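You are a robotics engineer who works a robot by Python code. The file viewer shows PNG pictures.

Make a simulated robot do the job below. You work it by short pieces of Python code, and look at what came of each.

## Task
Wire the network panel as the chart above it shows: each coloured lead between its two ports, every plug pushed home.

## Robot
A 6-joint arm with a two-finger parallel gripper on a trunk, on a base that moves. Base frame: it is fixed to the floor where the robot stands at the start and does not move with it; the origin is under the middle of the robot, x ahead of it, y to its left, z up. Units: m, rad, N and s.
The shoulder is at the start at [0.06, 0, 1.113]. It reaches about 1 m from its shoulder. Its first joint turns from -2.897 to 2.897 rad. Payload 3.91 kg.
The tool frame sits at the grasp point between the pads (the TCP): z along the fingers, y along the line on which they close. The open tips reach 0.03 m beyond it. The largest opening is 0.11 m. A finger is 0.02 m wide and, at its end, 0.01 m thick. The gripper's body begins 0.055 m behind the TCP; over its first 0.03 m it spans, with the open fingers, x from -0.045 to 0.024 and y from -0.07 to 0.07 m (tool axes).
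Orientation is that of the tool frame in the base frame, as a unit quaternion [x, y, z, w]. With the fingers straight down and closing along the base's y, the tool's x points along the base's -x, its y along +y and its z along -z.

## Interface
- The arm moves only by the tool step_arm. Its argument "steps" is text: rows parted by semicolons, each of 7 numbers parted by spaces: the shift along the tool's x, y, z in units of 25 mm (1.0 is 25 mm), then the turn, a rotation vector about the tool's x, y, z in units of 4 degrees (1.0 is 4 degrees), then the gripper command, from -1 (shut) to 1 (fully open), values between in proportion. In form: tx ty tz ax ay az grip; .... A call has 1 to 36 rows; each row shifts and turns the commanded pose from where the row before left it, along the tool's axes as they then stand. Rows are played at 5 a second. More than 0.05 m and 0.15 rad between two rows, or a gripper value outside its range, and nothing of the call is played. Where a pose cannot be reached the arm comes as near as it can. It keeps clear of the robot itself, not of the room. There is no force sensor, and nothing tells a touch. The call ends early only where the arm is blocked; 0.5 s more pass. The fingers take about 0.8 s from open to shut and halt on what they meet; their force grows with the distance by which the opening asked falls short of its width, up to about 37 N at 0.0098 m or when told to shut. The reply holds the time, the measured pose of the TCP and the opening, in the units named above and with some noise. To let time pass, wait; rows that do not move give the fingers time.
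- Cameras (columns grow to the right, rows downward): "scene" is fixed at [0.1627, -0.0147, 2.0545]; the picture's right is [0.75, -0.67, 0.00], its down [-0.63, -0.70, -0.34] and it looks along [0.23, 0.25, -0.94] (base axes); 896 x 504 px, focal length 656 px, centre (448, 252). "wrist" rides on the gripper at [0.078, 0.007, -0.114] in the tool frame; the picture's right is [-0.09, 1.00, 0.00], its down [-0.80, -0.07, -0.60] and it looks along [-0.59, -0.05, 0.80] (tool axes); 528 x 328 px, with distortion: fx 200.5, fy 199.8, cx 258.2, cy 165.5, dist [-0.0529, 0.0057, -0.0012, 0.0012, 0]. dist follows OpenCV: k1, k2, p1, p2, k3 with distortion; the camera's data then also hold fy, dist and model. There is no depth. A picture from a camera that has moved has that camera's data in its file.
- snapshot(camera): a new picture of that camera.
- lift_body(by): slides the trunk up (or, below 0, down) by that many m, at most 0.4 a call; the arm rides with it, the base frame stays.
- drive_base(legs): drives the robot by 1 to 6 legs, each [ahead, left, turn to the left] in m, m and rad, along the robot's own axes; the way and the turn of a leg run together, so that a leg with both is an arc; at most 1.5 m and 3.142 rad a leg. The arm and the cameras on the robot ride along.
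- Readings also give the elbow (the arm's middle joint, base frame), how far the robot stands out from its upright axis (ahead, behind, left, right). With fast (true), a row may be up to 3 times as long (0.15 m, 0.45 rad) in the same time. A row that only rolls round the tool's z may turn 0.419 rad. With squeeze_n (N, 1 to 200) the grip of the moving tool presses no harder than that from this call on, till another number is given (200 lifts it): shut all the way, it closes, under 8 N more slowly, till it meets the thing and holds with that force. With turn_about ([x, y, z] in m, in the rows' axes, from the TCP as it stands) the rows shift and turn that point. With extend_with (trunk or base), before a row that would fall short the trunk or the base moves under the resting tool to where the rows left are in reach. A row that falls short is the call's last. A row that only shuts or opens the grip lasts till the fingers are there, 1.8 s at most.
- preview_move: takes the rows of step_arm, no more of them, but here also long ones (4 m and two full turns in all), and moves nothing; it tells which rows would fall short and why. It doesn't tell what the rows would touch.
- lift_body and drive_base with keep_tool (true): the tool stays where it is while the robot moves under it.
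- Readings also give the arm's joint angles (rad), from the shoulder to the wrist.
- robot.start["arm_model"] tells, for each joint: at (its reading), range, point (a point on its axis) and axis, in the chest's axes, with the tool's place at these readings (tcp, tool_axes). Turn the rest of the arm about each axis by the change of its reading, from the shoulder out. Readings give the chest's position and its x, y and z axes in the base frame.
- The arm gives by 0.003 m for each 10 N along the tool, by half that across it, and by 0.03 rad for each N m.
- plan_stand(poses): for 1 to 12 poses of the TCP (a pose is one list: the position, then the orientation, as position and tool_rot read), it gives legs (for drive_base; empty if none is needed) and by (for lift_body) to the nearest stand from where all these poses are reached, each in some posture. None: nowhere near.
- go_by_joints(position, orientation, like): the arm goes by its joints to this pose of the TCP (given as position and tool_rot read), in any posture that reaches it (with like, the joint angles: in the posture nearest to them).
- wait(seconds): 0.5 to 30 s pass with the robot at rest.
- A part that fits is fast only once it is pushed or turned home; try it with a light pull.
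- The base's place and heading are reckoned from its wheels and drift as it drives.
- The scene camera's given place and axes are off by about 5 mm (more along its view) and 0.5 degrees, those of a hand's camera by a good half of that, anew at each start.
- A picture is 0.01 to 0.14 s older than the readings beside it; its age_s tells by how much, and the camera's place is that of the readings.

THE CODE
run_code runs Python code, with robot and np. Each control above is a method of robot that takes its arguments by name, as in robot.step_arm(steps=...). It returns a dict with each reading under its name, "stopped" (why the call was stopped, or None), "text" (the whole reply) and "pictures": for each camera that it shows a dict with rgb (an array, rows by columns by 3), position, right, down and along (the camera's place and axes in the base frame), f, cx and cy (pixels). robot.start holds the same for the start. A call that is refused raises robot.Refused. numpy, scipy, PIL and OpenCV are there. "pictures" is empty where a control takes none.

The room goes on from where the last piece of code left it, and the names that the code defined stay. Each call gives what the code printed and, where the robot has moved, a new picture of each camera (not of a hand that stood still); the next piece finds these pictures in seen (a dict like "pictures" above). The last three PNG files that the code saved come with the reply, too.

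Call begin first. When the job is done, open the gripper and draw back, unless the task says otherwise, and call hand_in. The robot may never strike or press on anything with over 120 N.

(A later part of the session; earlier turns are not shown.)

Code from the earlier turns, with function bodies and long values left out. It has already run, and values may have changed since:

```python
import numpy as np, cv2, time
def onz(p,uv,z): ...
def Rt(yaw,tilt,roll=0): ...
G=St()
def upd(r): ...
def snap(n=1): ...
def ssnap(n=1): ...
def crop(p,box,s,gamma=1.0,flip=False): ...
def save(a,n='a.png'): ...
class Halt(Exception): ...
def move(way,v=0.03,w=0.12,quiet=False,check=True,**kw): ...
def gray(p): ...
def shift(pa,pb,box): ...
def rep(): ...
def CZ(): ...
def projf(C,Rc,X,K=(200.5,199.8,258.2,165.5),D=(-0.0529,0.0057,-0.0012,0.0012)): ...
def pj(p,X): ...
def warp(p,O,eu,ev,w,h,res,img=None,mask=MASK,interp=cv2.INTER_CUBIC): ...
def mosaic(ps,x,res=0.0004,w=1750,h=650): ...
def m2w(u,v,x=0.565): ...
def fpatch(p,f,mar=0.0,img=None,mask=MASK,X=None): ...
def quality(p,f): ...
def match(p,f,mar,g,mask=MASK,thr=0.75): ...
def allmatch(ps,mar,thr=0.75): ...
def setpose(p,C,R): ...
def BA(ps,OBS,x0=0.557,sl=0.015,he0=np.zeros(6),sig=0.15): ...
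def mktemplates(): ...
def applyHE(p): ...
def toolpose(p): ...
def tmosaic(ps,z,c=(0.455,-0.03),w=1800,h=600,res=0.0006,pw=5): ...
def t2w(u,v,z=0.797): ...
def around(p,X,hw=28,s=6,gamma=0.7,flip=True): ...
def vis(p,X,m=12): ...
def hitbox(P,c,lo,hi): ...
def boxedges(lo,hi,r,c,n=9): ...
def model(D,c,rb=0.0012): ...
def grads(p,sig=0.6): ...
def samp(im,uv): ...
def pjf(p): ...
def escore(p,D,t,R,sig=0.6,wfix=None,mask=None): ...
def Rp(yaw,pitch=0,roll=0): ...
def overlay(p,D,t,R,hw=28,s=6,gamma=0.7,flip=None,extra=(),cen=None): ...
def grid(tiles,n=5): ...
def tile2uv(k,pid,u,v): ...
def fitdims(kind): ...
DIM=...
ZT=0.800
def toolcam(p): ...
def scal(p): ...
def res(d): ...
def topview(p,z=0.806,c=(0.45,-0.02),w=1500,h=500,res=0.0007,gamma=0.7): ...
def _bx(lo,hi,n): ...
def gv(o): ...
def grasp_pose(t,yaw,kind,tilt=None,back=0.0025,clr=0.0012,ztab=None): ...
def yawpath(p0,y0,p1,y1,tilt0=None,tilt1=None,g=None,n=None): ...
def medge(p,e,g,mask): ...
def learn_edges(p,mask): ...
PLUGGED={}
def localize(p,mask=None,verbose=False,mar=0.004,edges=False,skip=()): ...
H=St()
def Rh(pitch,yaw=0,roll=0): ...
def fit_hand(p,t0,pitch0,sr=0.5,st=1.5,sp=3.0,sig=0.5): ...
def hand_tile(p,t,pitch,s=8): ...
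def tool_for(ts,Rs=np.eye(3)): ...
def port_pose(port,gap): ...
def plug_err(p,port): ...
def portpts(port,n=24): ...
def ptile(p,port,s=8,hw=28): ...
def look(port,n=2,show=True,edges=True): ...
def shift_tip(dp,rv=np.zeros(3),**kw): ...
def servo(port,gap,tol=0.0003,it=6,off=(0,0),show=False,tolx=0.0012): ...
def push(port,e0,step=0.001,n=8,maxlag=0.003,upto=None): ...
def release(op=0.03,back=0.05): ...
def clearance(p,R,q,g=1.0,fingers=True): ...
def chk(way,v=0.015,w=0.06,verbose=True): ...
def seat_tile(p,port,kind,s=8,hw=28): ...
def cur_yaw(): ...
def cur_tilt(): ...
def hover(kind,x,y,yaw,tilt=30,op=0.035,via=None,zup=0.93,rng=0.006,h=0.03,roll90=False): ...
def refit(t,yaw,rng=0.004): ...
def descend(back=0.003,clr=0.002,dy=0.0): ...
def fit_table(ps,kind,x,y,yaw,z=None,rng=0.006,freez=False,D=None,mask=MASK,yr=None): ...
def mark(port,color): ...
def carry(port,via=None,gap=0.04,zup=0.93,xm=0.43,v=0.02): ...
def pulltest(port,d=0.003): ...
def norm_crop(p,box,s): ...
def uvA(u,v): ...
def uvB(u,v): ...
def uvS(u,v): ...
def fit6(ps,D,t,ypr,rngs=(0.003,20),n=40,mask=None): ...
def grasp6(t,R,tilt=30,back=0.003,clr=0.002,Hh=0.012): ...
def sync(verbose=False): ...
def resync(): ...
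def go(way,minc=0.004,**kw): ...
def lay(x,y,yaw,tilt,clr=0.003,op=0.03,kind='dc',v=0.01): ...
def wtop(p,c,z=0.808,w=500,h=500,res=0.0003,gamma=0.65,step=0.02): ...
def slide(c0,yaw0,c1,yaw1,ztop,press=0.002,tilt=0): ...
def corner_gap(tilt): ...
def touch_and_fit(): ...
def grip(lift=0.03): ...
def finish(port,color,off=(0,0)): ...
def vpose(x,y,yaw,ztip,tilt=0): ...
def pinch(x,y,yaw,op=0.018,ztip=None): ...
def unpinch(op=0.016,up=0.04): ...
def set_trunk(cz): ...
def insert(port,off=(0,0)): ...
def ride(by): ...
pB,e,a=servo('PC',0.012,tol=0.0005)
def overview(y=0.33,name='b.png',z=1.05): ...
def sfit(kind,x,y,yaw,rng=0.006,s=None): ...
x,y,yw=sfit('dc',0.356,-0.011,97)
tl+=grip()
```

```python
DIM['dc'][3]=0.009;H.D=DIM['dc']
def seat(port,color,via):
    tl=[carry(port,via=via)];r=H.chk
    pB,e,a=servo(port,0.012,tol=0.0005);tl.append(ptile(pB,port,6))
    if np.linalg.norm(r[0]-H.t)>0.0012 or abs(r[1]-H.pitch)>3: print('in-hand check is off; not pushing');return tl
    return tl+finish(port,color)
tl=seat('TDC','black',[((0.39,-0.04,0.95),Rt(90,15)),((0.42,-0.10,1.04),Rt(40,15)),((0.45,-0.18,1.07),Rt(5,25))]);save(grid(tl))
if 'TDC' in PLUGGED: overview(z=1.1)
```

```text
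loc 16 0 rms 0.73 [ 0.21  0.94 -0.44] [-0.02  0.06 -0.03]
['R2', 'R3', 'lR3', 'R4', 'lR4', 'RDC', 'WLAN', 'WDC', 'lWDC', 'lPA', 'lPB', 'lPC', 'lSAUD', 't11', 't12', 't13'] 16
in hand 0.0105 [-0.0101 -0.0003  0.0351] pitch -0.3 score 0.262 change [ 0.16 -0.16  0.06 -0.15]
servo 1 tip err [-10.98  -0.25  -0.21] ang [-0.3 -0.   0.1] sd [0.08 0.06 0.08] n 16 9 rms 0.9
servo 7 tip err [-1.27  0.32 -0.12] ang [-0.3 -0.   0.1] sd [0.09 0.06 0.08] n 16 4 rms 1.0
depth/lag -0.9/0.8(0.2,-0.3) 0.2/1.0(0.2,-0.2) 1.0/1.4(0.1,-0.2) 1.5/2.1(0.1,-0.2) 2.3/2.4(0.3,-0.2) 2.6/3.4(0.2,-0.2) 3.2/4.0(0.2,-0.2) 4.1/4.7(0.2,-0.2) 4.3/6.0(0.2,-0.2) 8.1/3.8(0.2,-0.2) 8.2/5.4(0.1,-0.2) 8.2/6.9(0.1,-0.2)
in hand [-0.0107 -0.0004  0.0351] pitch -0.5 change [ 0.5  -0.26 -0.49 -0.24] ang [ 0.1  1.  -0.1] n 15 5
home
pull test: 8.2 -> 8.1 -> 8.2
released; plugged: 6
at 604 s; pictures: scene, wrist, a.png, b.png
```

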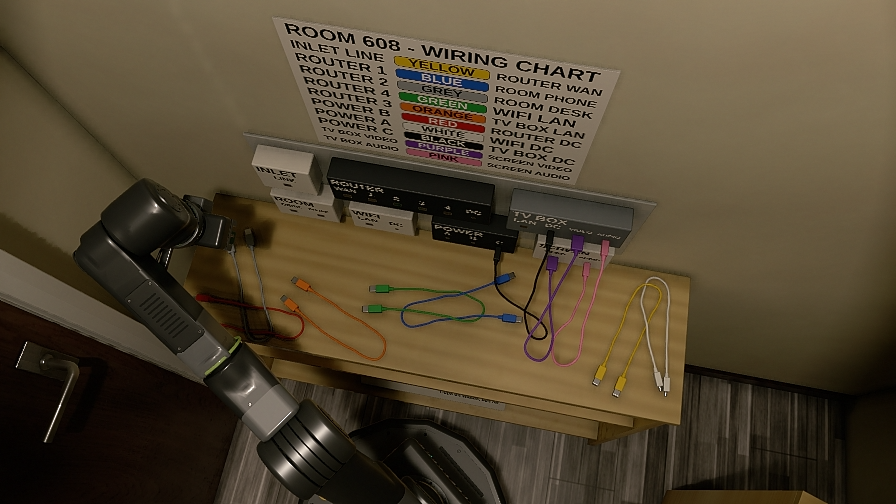

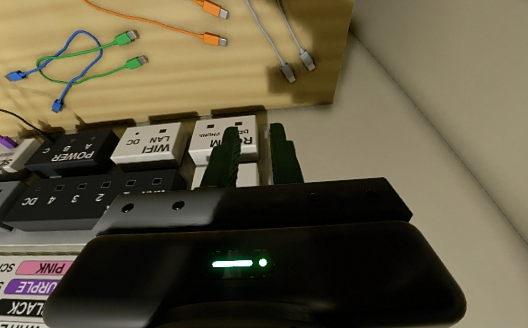

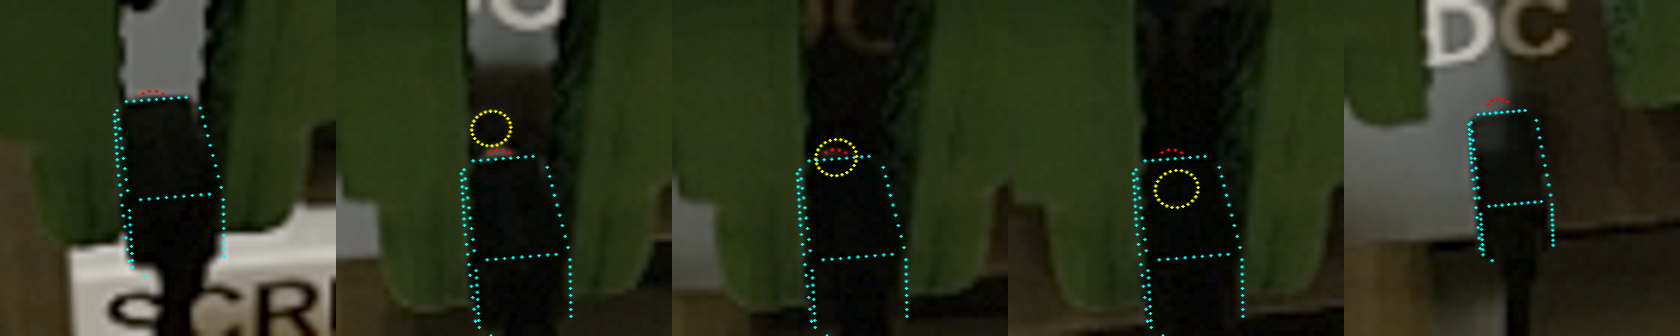

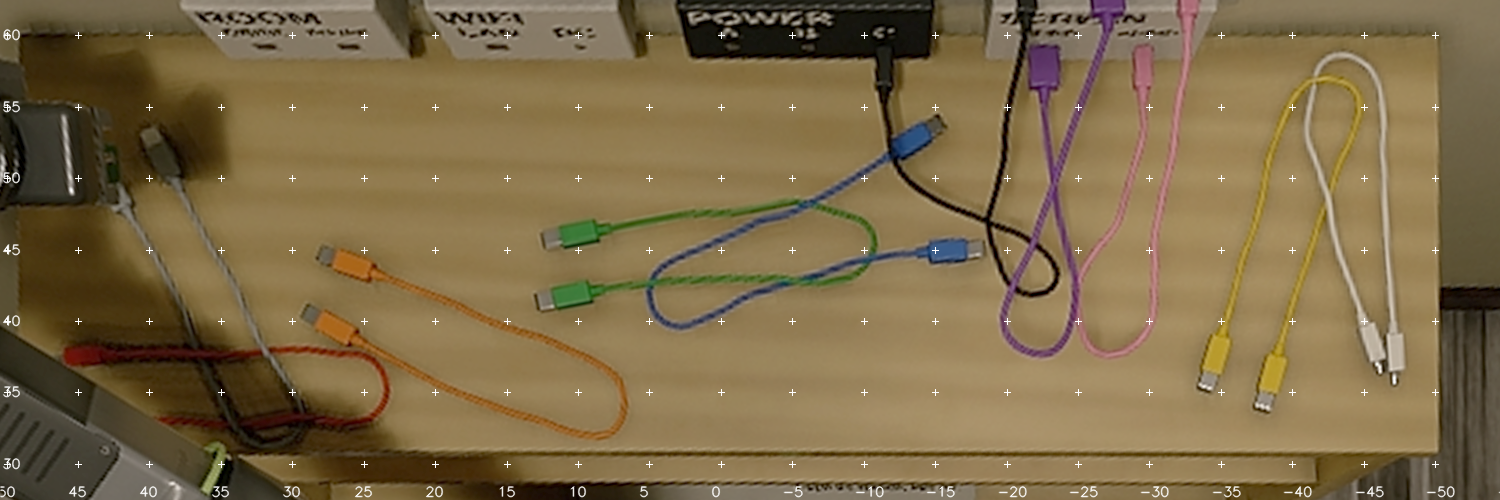

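```python
DIM['rj']=[.026,.015,.012,.012,.0117,.008,0]
x,y,yw=sfit('rj',0.4433,0.27,70)
tl=[hover('rj',x,y,yw,op=0.032,zup=0.96,rng=0.0045)]
tl.append(descend(back=0.004,clr=0.003));tl+=grip();save(grid(tl))
```

```text
scene fit [0.4433 0.2696 0.806 ] 69.3 0.283
fit [0.4425 0.2682 0.806 ] yaw 69.4 score 0.247 moved [-0.8 -1.4] 0.1
fit [0.4422 0.2708 0.806 ] yaw 69.7 score 0.263 moved [-0.2  2.6] 0.3
left to go [ 0.4  1.8 -0.6]
fit [0.4424 0.2701 0.806 ] yaw 69.0 score 0.255 moved [ 0.2 -0.6] -0.7
corner z 0.8029 plug in tool [-0.0092  0.0001  0.0349]
resting: corner z 0.8028 plug in tool [-0.0092 -0.0001  0.0341] yaw off -0.3 score 0.256
shut 0.0137 [-0.0095  0.0002  0.034 ] pitch -0.2 score 0.259
lifted 0.0137 [-0.0094 -0.0001  0.034 ] pitch -0.1 score 0.287
at 617 s; pictures: scene, wrist, a.png
```

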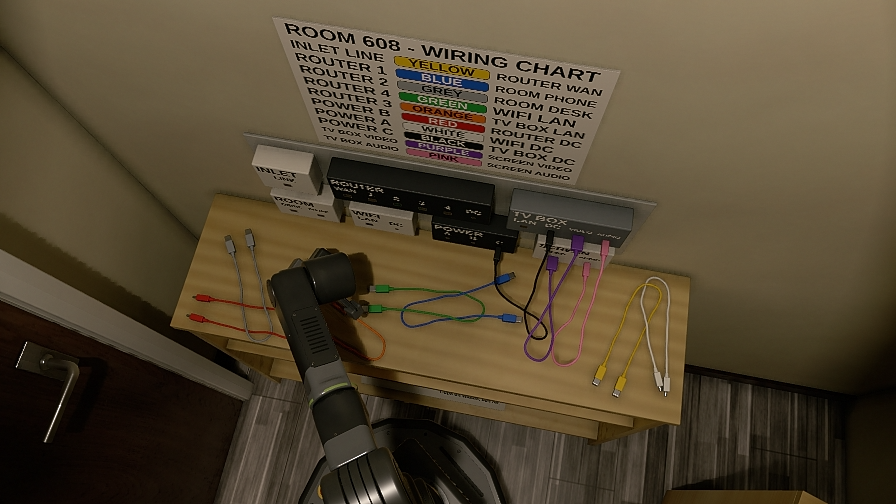

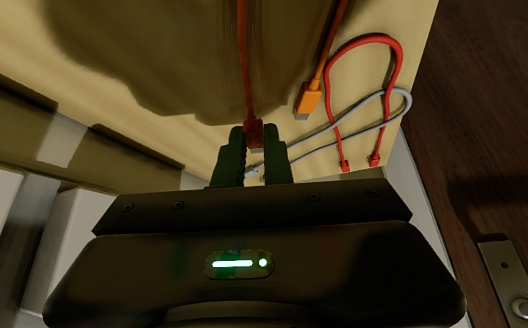

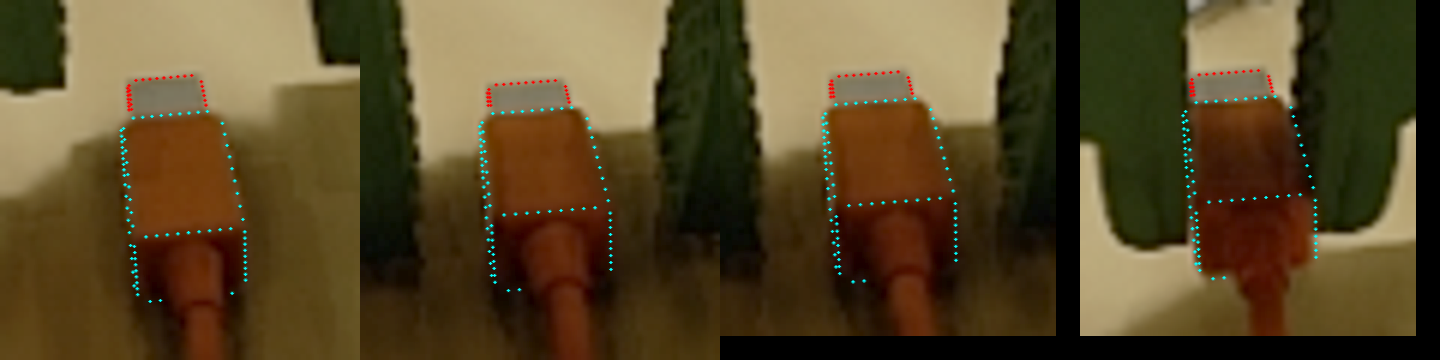

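```python
go([((0.43,0.25,0.93),Rt(65,15)),((0.42,0.26,1.02),Rt(50,8))],v=0.012,quiet=True)
ride(0.34);print(G.p,CZ());upd(robot.wait(seconds=2))
sA=scal(ssnap(1))
go(yawpath(G.cp,50,(0.38,0.05,1.36),-20,8,8)+yawpath((0.38,0.05,1.36),-20,(0.37,-0.30,1.36),-80,8,5),v=0.01,w=0.05);upd(robot.wait(seconds=3))
w=applyHE(snap(2));s2=scal(ssnap(2));save(np.hstack([crop(w,(160,0,360,150),4,0.6,True),crop(s2,(480,260,680,410),4,0.6)]))
```

```text
[0.4191 0.2621 1.3597] 1.0782
at [ 0.3689 -0.3004  1.3605] err [-1.06 -0.36  0.5 ] [-0.14 -0.1  -0.14] open 0.0137
at 648 s; pictures: scene, wrist, a.png
```

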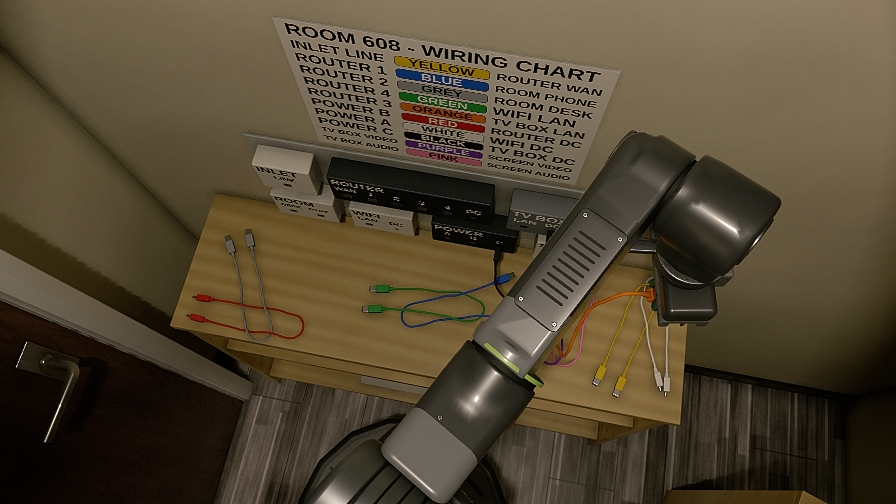

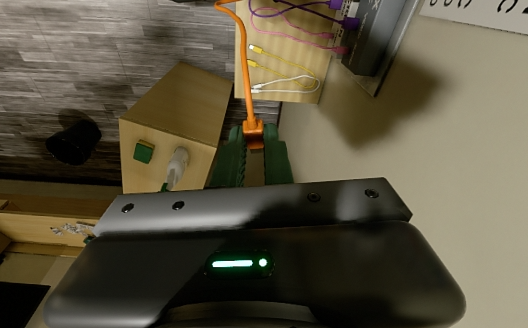

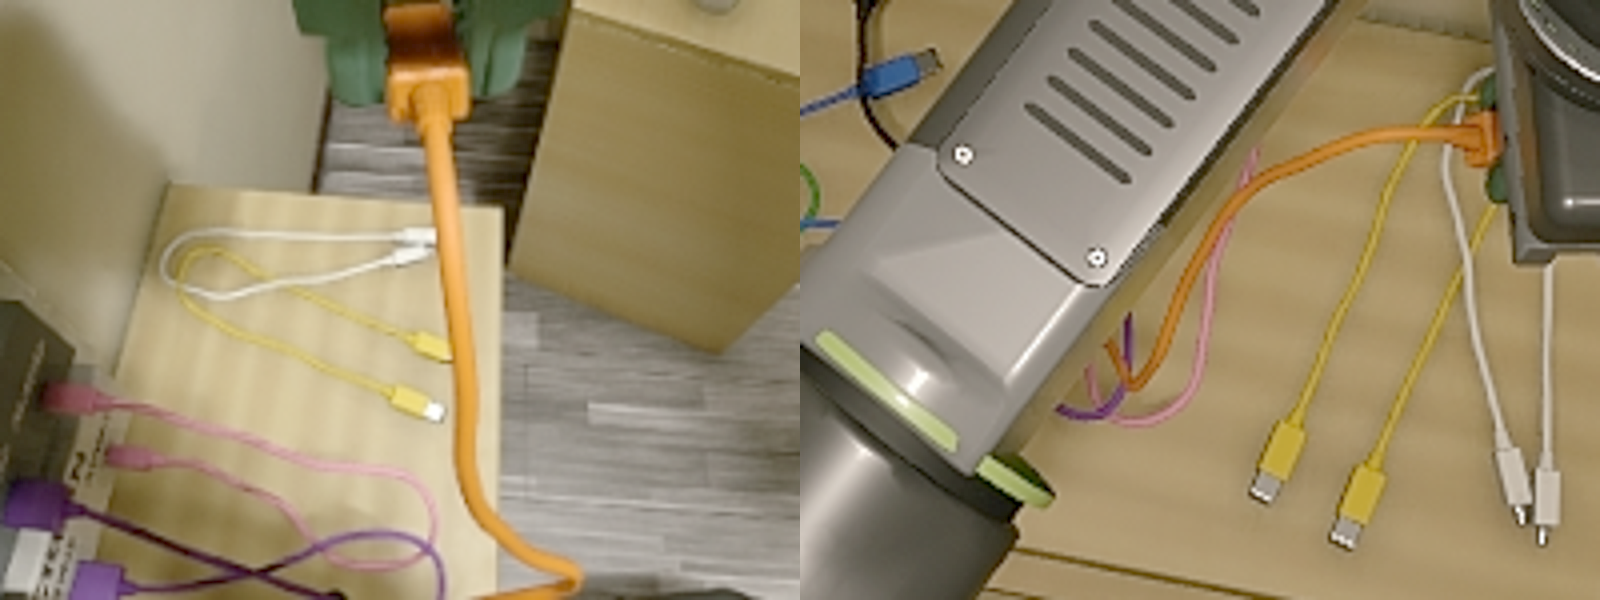

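```python
go([((0.365,-0.36,1.36),Rt(-80,-8))],v=0.008,w=0.04);upd(robot.wait(seconds=2))
w=applyHE(snap(2));s2=scal(ssnap(2));save(np.hstack([crop(w,(160,0,360,150),4,0.6,True),crop(s2,(500,260,700,410),4,0.6)]))
```

```text
clear 0.134 wall 1 sv 0.137 qmin [-0.09  0.24  0.    0.85 -0.03  1.84  0.74] qmax [0.05 0.38 0.   1.03 0.1  2.02 0.84] JOINT LIMIT
Traceback (most recent call last):
  File "code77", line 2, in <module>
    go([((0.365,-0.36,1.36),Rt(-80,-8))],v=0.008,w=0.04);upd(robot.wait(seconds=2))
    ~~^^^^^^^^^^^^^^^^^^^^^^^^^^^^^^^^^^^^^^^^^^^^^^^^^^
  File "code51", line 14, in go
    if c<minc: chk(way); raise Halt('clearance')
                         ^^^^^^^^^^^^^^^^^^^^^^^
Halt: clearance
at 648 s; pictures: none, as the robot has not moved
```

```python
go([((0.365,-0.35,1.33),Rt(-80,-6))],v=0.008,w=0.04);upd(robot.wait(seconds=2))
w=applyHE(snap(2));s2=scal(ssnap(2));save(np.hstack([crop(w,(160,0,360,150),4,0.6,True),crop(s2,(500,260,700,410),4,0.6)]))
```

```text
at [ 0.3634 -0.351   1.3312] err [-1.58 -0.98  1.2 ] [-0.11  0.26 -0.28] open 0.0137
at 652 s; pictures: scene, wrist, a.png
```

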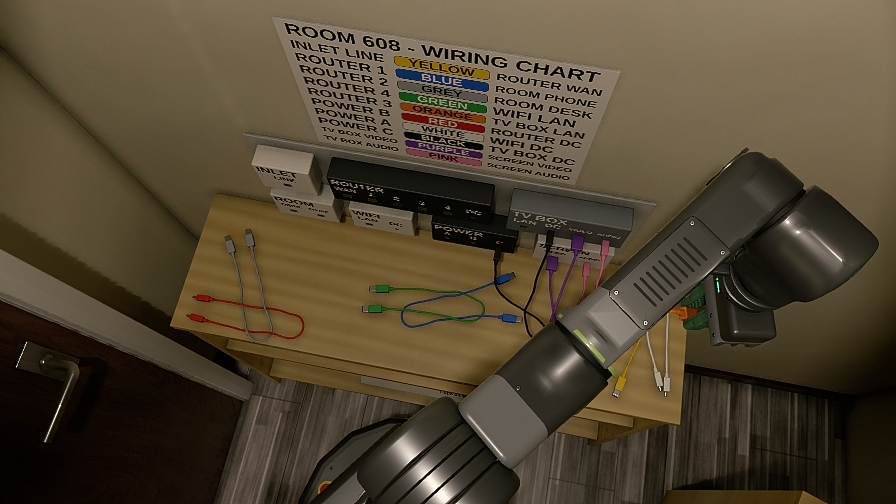

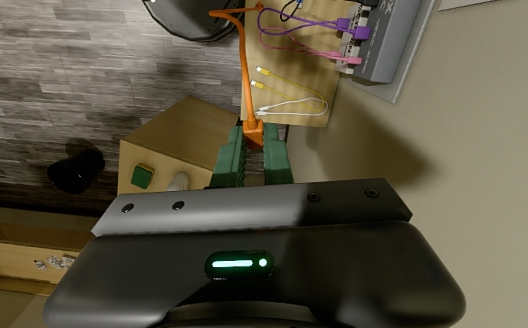

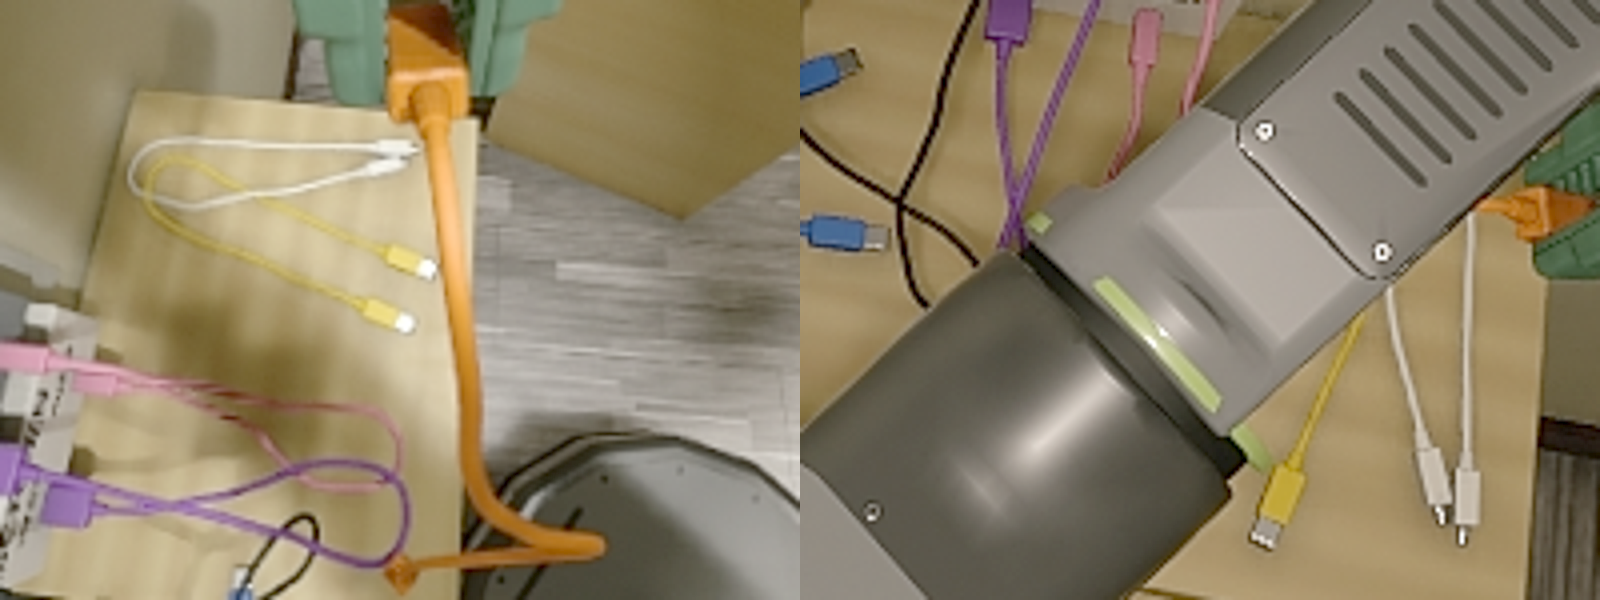

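```python
for z in(0.90,0.92,0.95): print(onz(w,(259.5,6.5),z))
```

```text
[ 0.349  -0.2027  0.9   ]
[ 0.3495 -0.2057  0.92  ]
[ 0.3502 -0.2103  0.95  ]
at 652 s; pictures: none, as the robot has not moved
```

```python
go([((0.362,-0.43,1.33),Rt(-80,-6))],v=0.008,quiet=True);upd(robot.wait(seconds=2))
w0=applyHE(snap(1));ride(-0.11);w1=applyHE(snap(1))
go([((0.362,-0.39,1.19),Rt(-80,-6))],v=0.008);w2=applyHE(snap(1));s2=scal(ssnap(1))
save(np.hstack([crop(q,(200,0,320,100),4,0.6,True) for q in(w0,w1,w2)]))
```

```text
at [ 0.3649 -0.389   1.1905] err [2.91 1.   0.5 ] [-0.    0.3   0.09] open 0.0137
at 663 s; pictures: scene, wrist, a.png
```

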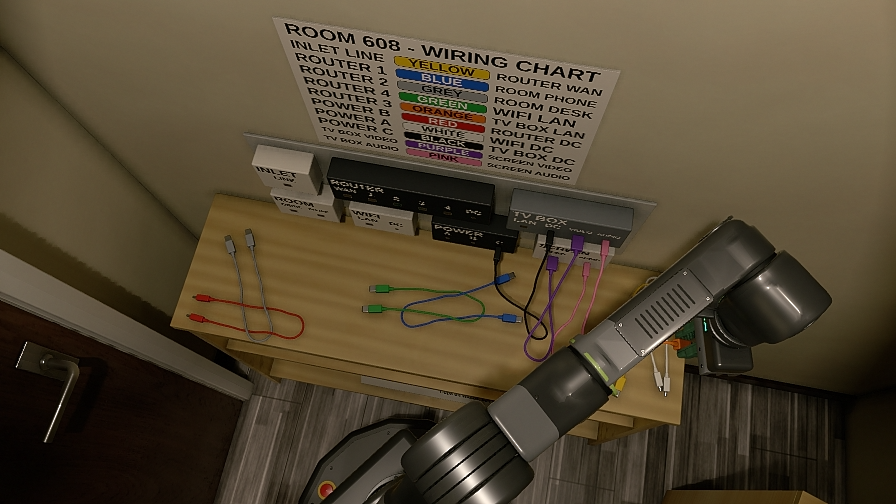

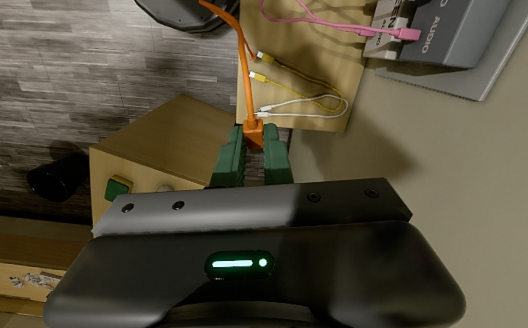

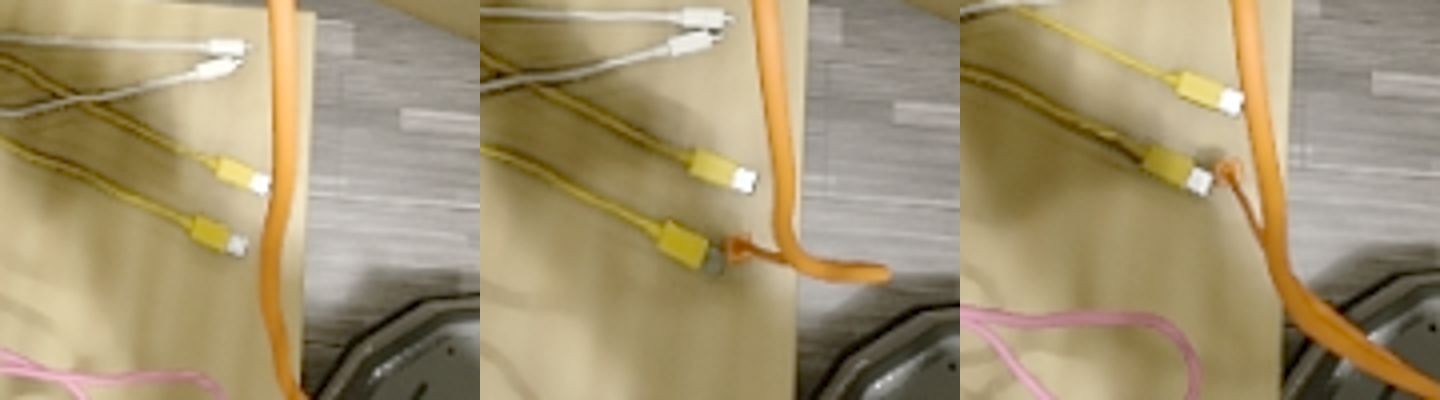

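```python
print(onz(w2,(320-(1228-960)/4,100-172/4),0.82))
go([((0.375,-0.39,1.23),Rt(-80,-6))],v=0.004,quiet=True);w0=applyHE(snap(1))
go([((0.385,-0.38,1.235),Rt(-80,-6))],v=0.004,quiet=True);upd(robot.wait(seconds=3));w1=applyHE(snap(1));w2=applyHE(snap(1))
save(np.hstack([crop(q,(200,0,320,100),4,0.6,True) for q in(w0,w1,w2)]))
```

```text
[ 0.3449 -0.3424  0.82  ]
at 671 s; pictures: scene, wrist, a.png
```

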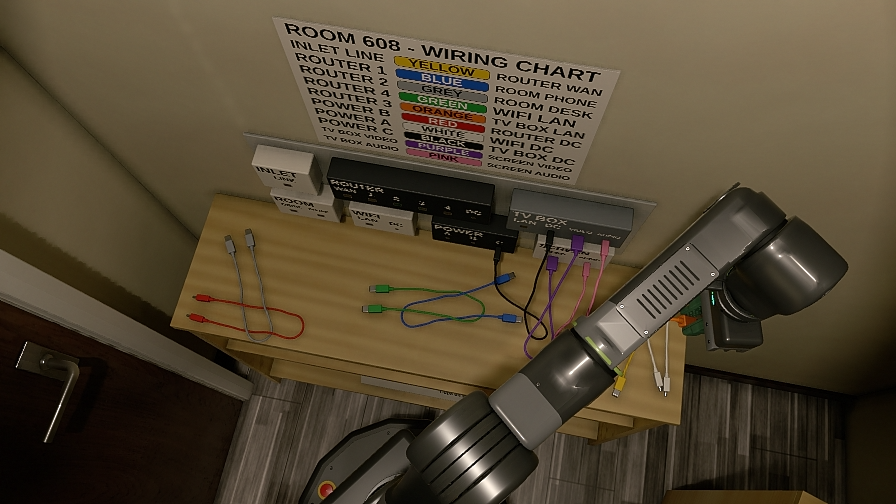

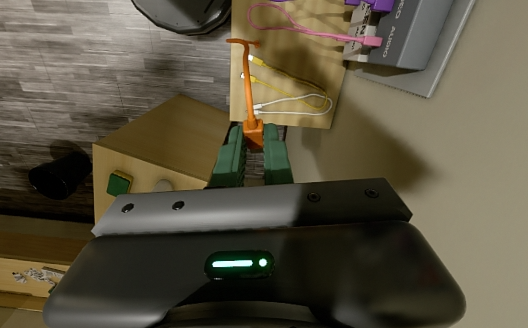

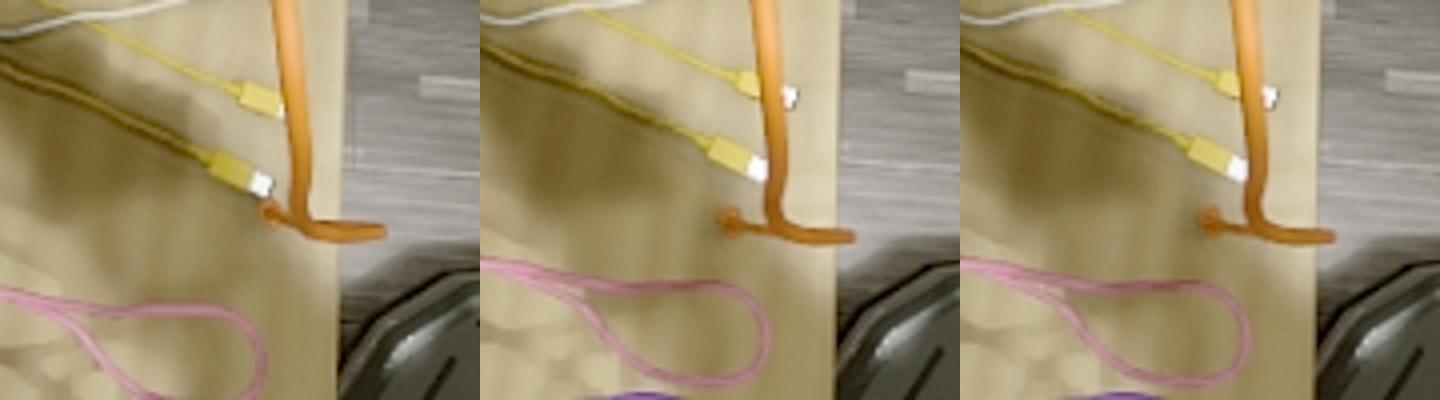

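```python
go([((0.372,-0.375,1.233),Rt(-80,-4))],v=0.003,quiet=True);upd(robot.wait(seconds=1))
go([((0.37,-0.355,1.205),Rt(-80,-4)),((0.365,-0.26,1.175),Rt(-80,0)),((0.37,-0.19,1.13),Rt(-75,5))],v=0.007,quiet=True);sA=scal(ssnap(1))
set_trunk(0.78)
go([((0.41,-0.16,1.10),Rt(-40,15)),((0.45,-0.149,1.07),Rt(0,25))],v=0.008,w=0.06,quiet=True);sB=scal(ssnap(1))
save(np.hstack([crop(q,(470,290,670,430),4,0.6) for q in(sA,sB)]))
```

```text
trunk 0.7809 [-0.421  0.11   0.     0.986 -0.084  2.002  1.049]
at 690 s; pictures: scene, wrist, a.png
```

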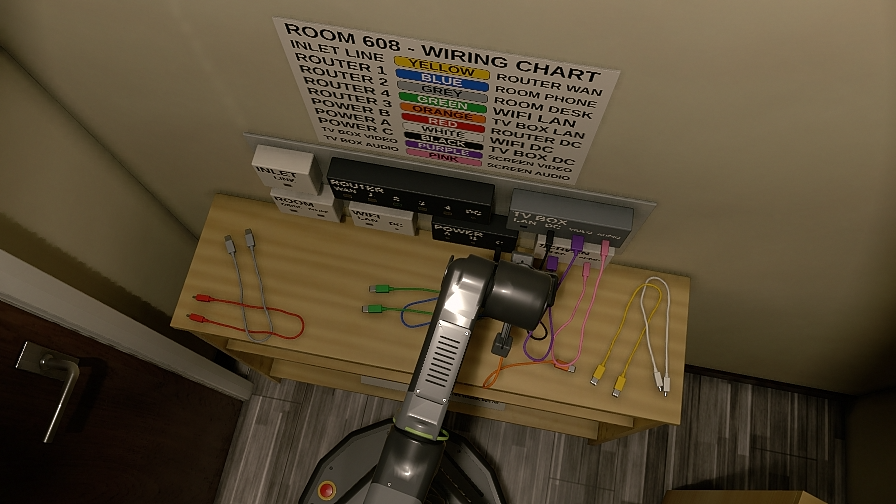

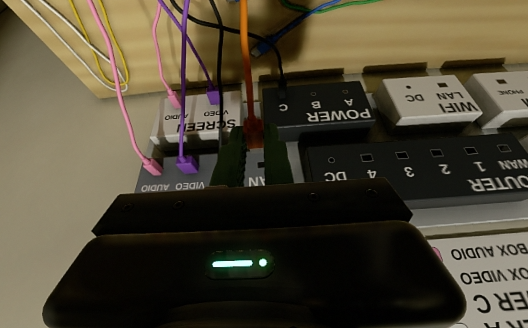

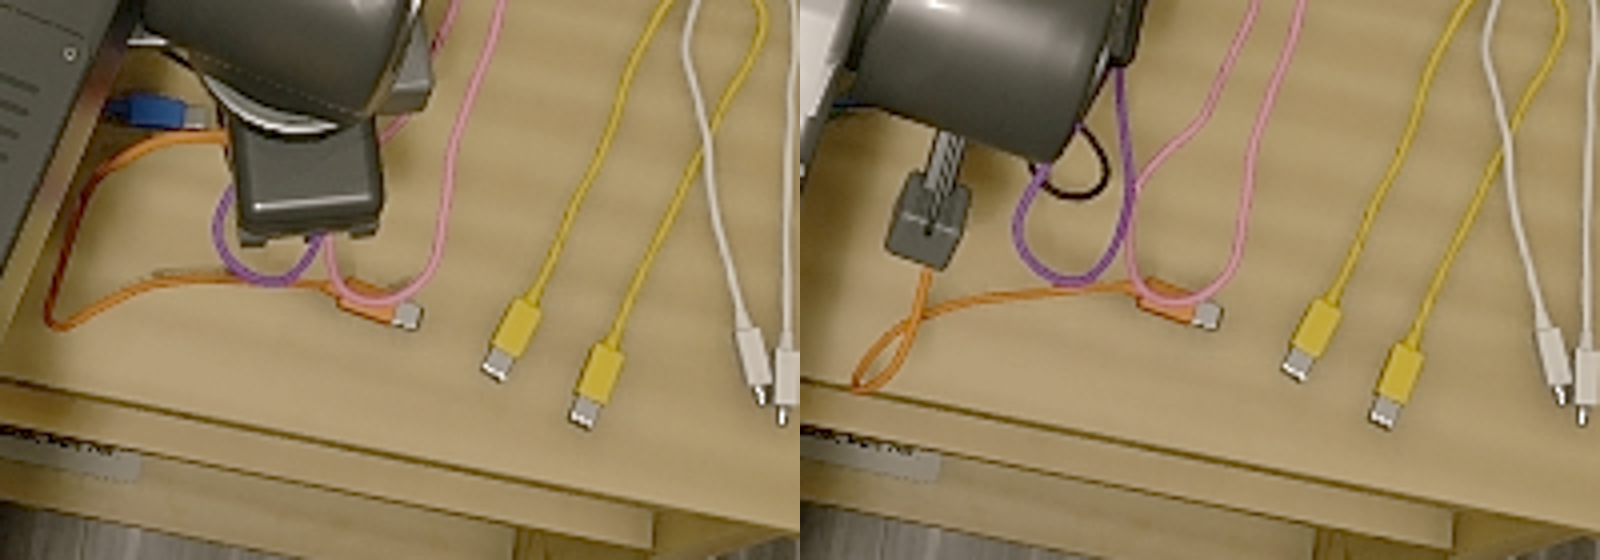

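```python
tl=seat('TLAN','orange',[]);save(grid(tl))
if 'TLAN' in PLUGGED: overview(z=1.1,y=0.2)
```

```text
loc 21 0 rms 0.81 [0.74 0.13 1.04] [ 0.05 -0.02 -0.03]
['R1', 'lR1', 'R2', 'lR2', 'R3', 'lR3', 'R4', 'RDC', 'WLAN', 'lWLAN', 'WDC', 'lWDC', 'lPA', 'lPB', 'lPC', 't9', 't10', 't11', 't12', 't13', 't15'] 19
in hand 0.0137 [-0.0095 -0.      0.0341] pitch -0.5 score 0.235 change [ 0.04  0.1  -0.16 -0.25]
servo 1 tip err [-12.06   0.29  -0.34] ang [-0.   0.2  0.3] sd [0.07 0.06 0.07] n 18 12 rms 0.9
servo 2 tip err [-1.95 -0.25  0.16] ang [-0.   0.2  0.2] sd [0.06 0.06 0.06] n 16 11 rms 0.9
depth/lag -1.4/0.6(-0.1,-0.4) 0.3/0.2(-0.3,-0.1) 1.0/0.6(-0.3,-0.1) 1.7/1.1(-0.1,-0.1) 2.6/1.5(-0.1,-0.1) 2.6/2.7(-0.1,-0.0) 4.7/1.7(-0.1,-0.0) 5.3/2.8(-0.1,-0.1) 6.2/3.5(-0.1,-0.1) 6.7/4.5(-0.1,-0.0) 7.3/5.5(-0.1,-0.1) 9.5/5.0(-0.1,-0.1) 11.2/4.9(-0.1,-0.1) 11.2/6.4(-0.1,-0.1)
in hand [-0.0097 -0.0004  0.0345] pitch -1.2 change [ 0.47 -0.28 -0.33 -0.61] ang [0.1 1.  0.3] n 19 10
home
pull test: 11.2 -> 11.2 -> 11.2
released; plugged: 7
at 723 s; pictures: scene, wrist, a.png, b.png
```

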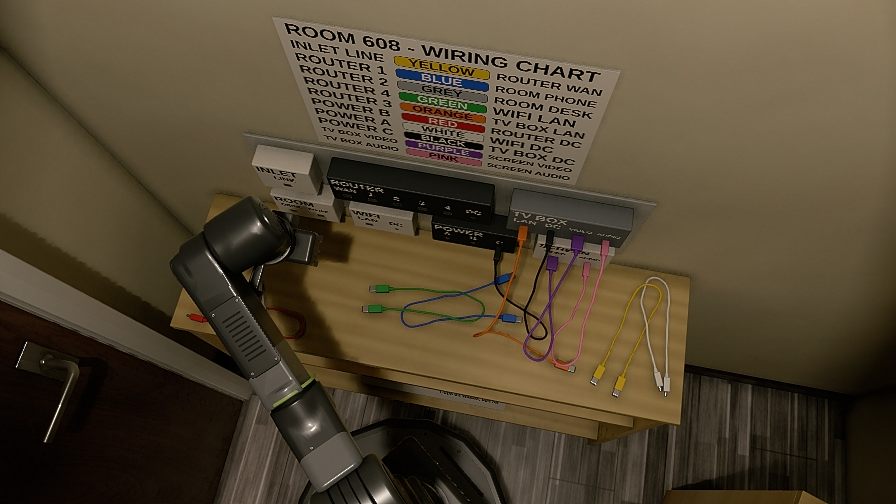

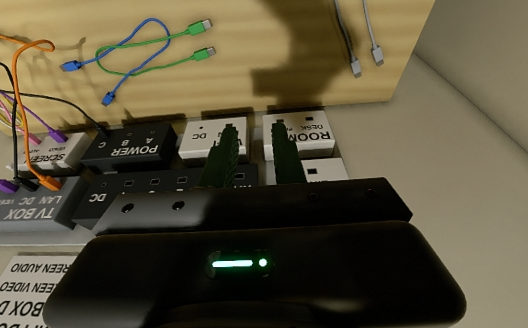

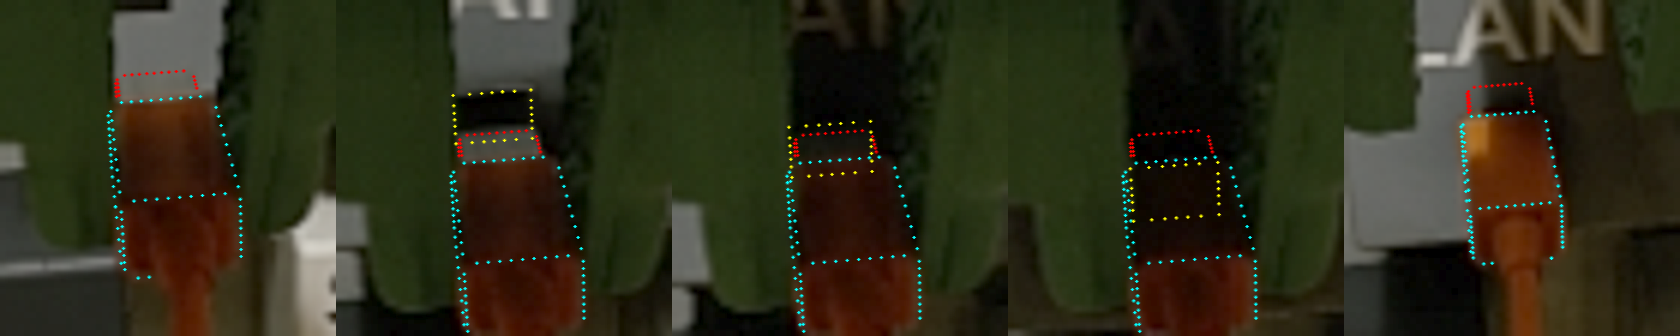

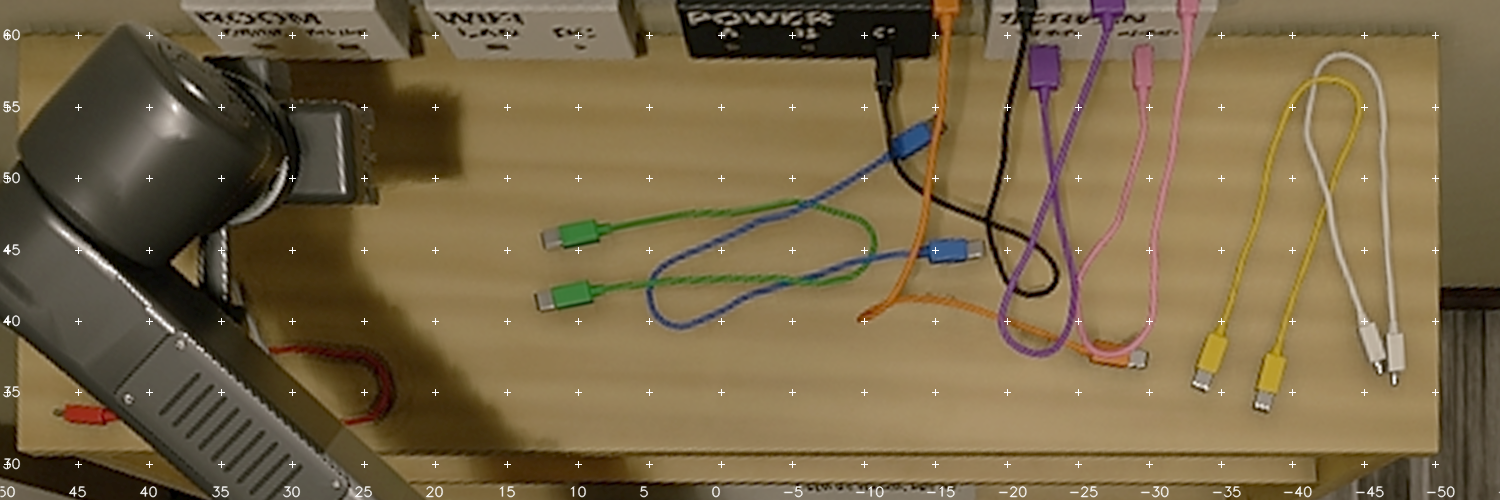

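```python
go(yawpath(G.cp,0,(0.38,0.27,0.92),90,15,5,gv(0.05)));w=localize(snap(2));save(wtop(w,(0.38,0.33),z=0.803,w=800,h=500,res=0.0004))
```

```text
at [0.3794 0.2686 0.9194] err [-0.62 -1.4  -0.6 ] [-0.08 -0.1   0.2 ] open 0.05
at 727 s; pictures: scene, wrist, a.png
```

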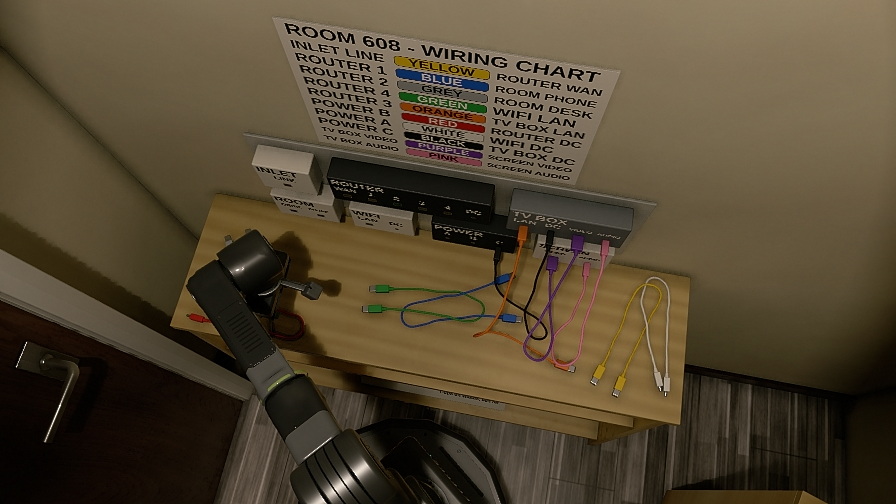

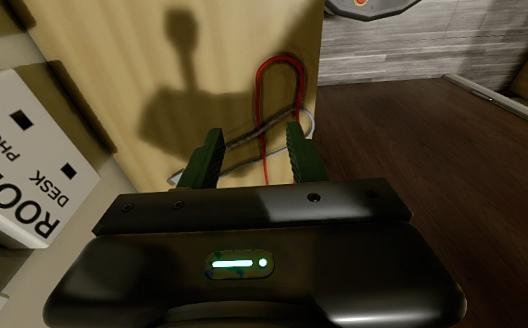

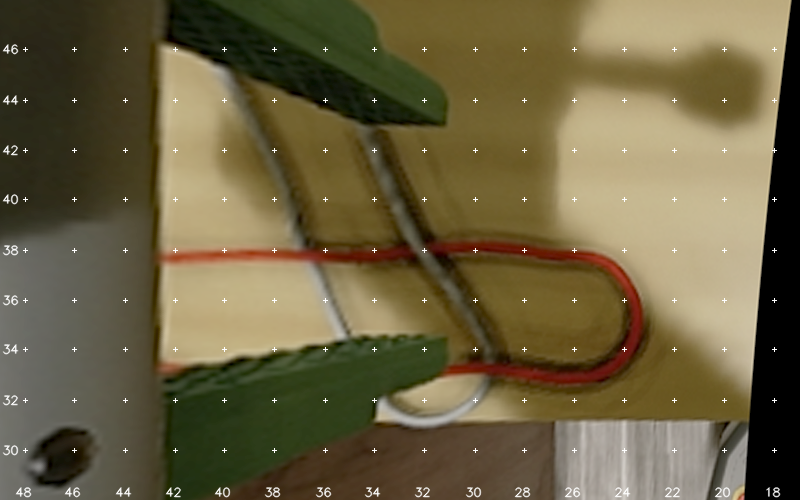

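```python
tl=pinch(0.3795,0.268,93)
ims=[]
if G.open>0.002:
    for y in(0.21,0.15):
        go([vpose(0.385,y,93,ZT+0.003)],v=0.005,quiet=True,minc=0.001);ims.append(crop(scal(ssnap(1)),(165,220,345,370),3,0.6))
    w=applyHE(snap(1))
    save(np.hstack(ims+[np.pad(crop(w,(190,100,340,200),4,0.6,True),((0,50),(0,0),(0,0)))]))
```

```text
at [0.3786 0.2658 0.8303] err [-0.85 -2.23  0.3 ] [ 0.2   0.11 -0.08] open 0.0177
at [0.3785 0.2664 0.8296] err [-1.02 -1.61 -0.4 ] [ 0.05  0.16 -0.08] open 0.0025
at [0.3788 0.2674 0.8345] err [-0.66 -0.62 -1.5 ] [ 0.15  0.21 -0.08] open 0.0025
at 739 s; pictures: scene, wrist, a.png
```

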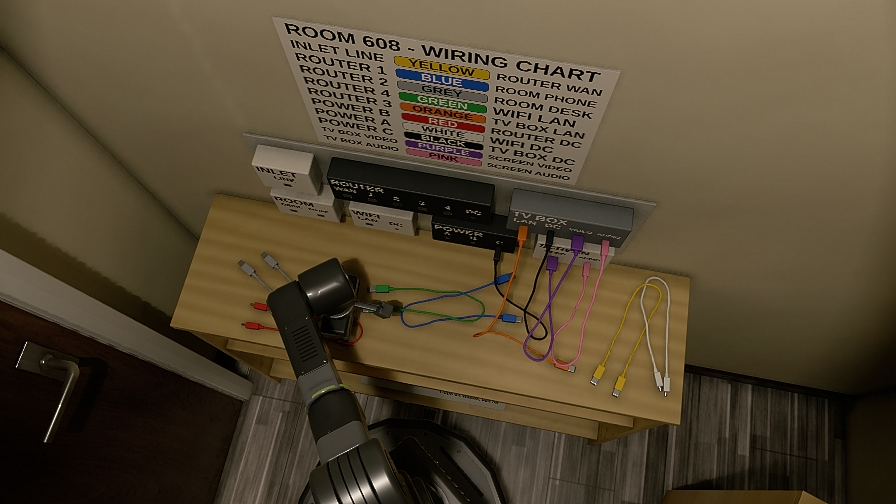

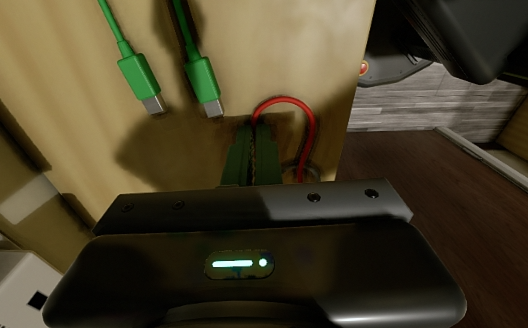

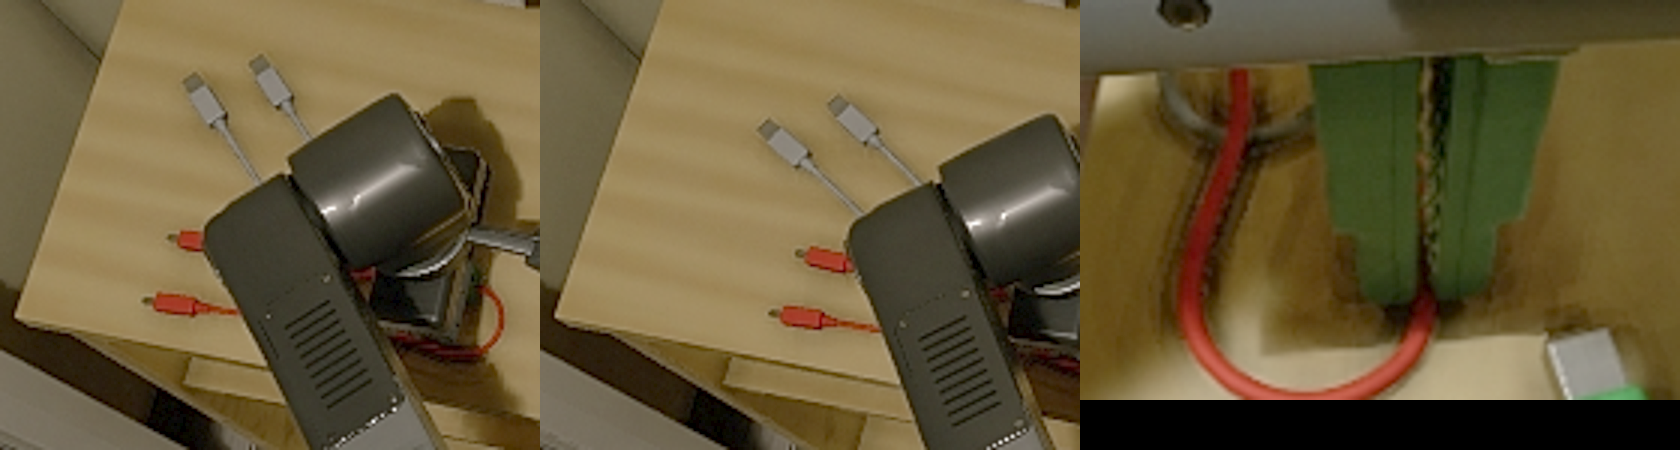

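```python
unpinch()
go([((0.385,0.24,0.93),Rt(90,5),gv(0.09))],quiet=True);w=localize(snap(2))
go([((0.39,0.33,0.93),Rt(90,5))],quiet=True);w2=localize(snap(2))
go([((0.40,0.15,1.0),Rt(60,5)),((0.40,-0.03,1.05),Rt(30,5))],quiet=True);H.s=scal(ssnap(2))
save(np.hstack([wtop(w,(0.40,0.25),z=0.803,w=800,h=550,res=0.0004),wtop(H.s,(0.42,0.28),z=0.803,w=800,h=550,res=0.0005,step=0.05)]))
```

```text
at 749 s; pictures: scene, wrist, a.png
```

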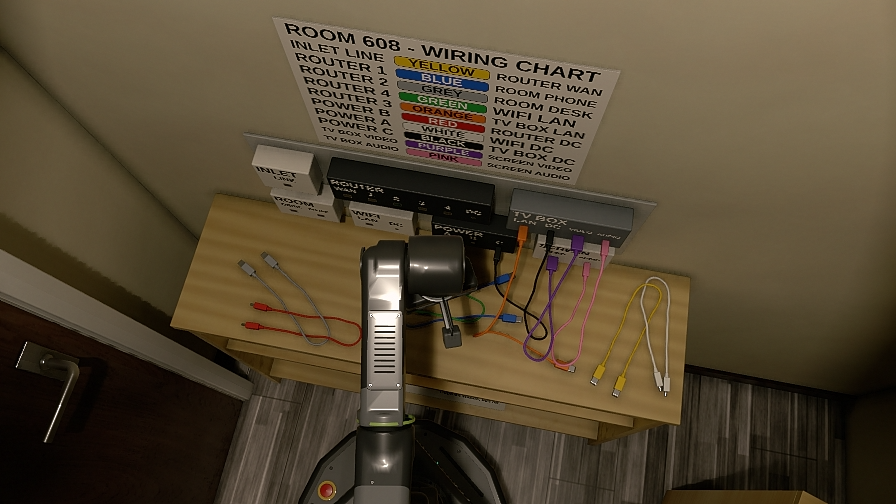

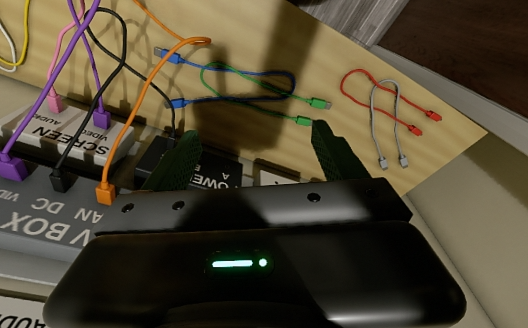

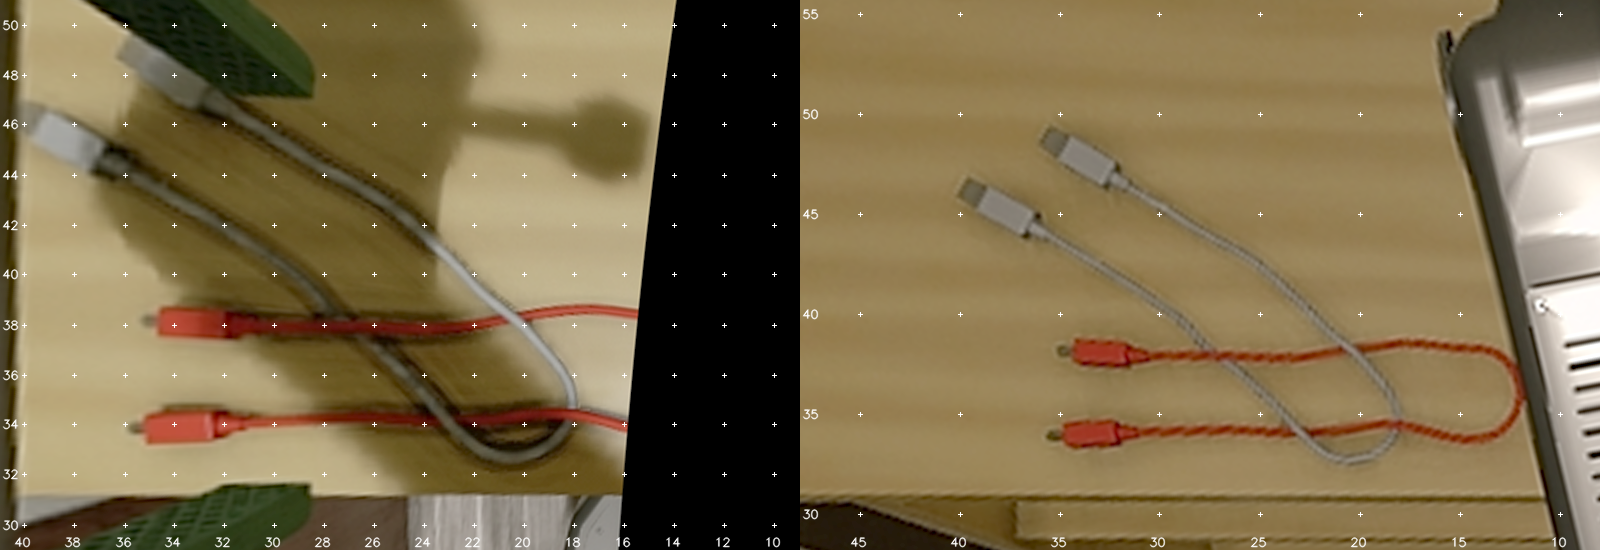

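```python
x,y,yw=sfit('rj',0.485,0.348,57)
H.vy=45
tl=[hover('rj',x,y,yw,op=0.032,zup=0.96,rng=0.0045,via=[((0.41,0.2,1.03),Rt(45,10))])]
tl.append(descend(back=0.004,clr=0.003));tl+=grip();save(grid(tl))
go([((0.44,0.36,0.89),Rt(70,25)),((0.38,0.39,0.89),Rt(85,25)),((0.335,0.41,0.885),Rt(95,25))],v=0.008)
s1=scal(ssnap(1));save(crop(s1,(165,240,365,380),4,0.6),'b.png')
```

```text
scene fit [0.4818 0.3448 0.806 ] 58.1 0.254
fit [0.4809 0.3458 0.806 ] yaw 58.3 score 0.230 moved [-0.9  1. ] 0.3
fit [0.4802 0.3444 0.806 ] yaw 57.9 score 0.237 moved [-0.7 -1.4] -0.4
left to go [-0.2 -0.8 -1. ]
fit [0.4815 0.3457 0.806 ] yaw 58.3 score 0.243 moved [1.3 1.3] 0.4
corner z 0.8041 plug in tool [-0.0103  0.0008  0.037 ]
resting: corner z 0.8027 plug in tool [-0.012   0.0003  0.0359] yaw off 0.6 score 0.243
shut 0.0139 [-0.0121 -0.0003  0.0359] pitch -0.1 score 0.225
lifted 0.0139 [-0.012  -0.0004  0.036 ] pitch 0.0 score 0.242
at [0.3338 0.41   0.8876] err [-1.2 -0.   2.6] [-0.02 -0.31 -0.09] open 0.0139
at 767 s; pictures: scene, wrist, a.png, b.png
```

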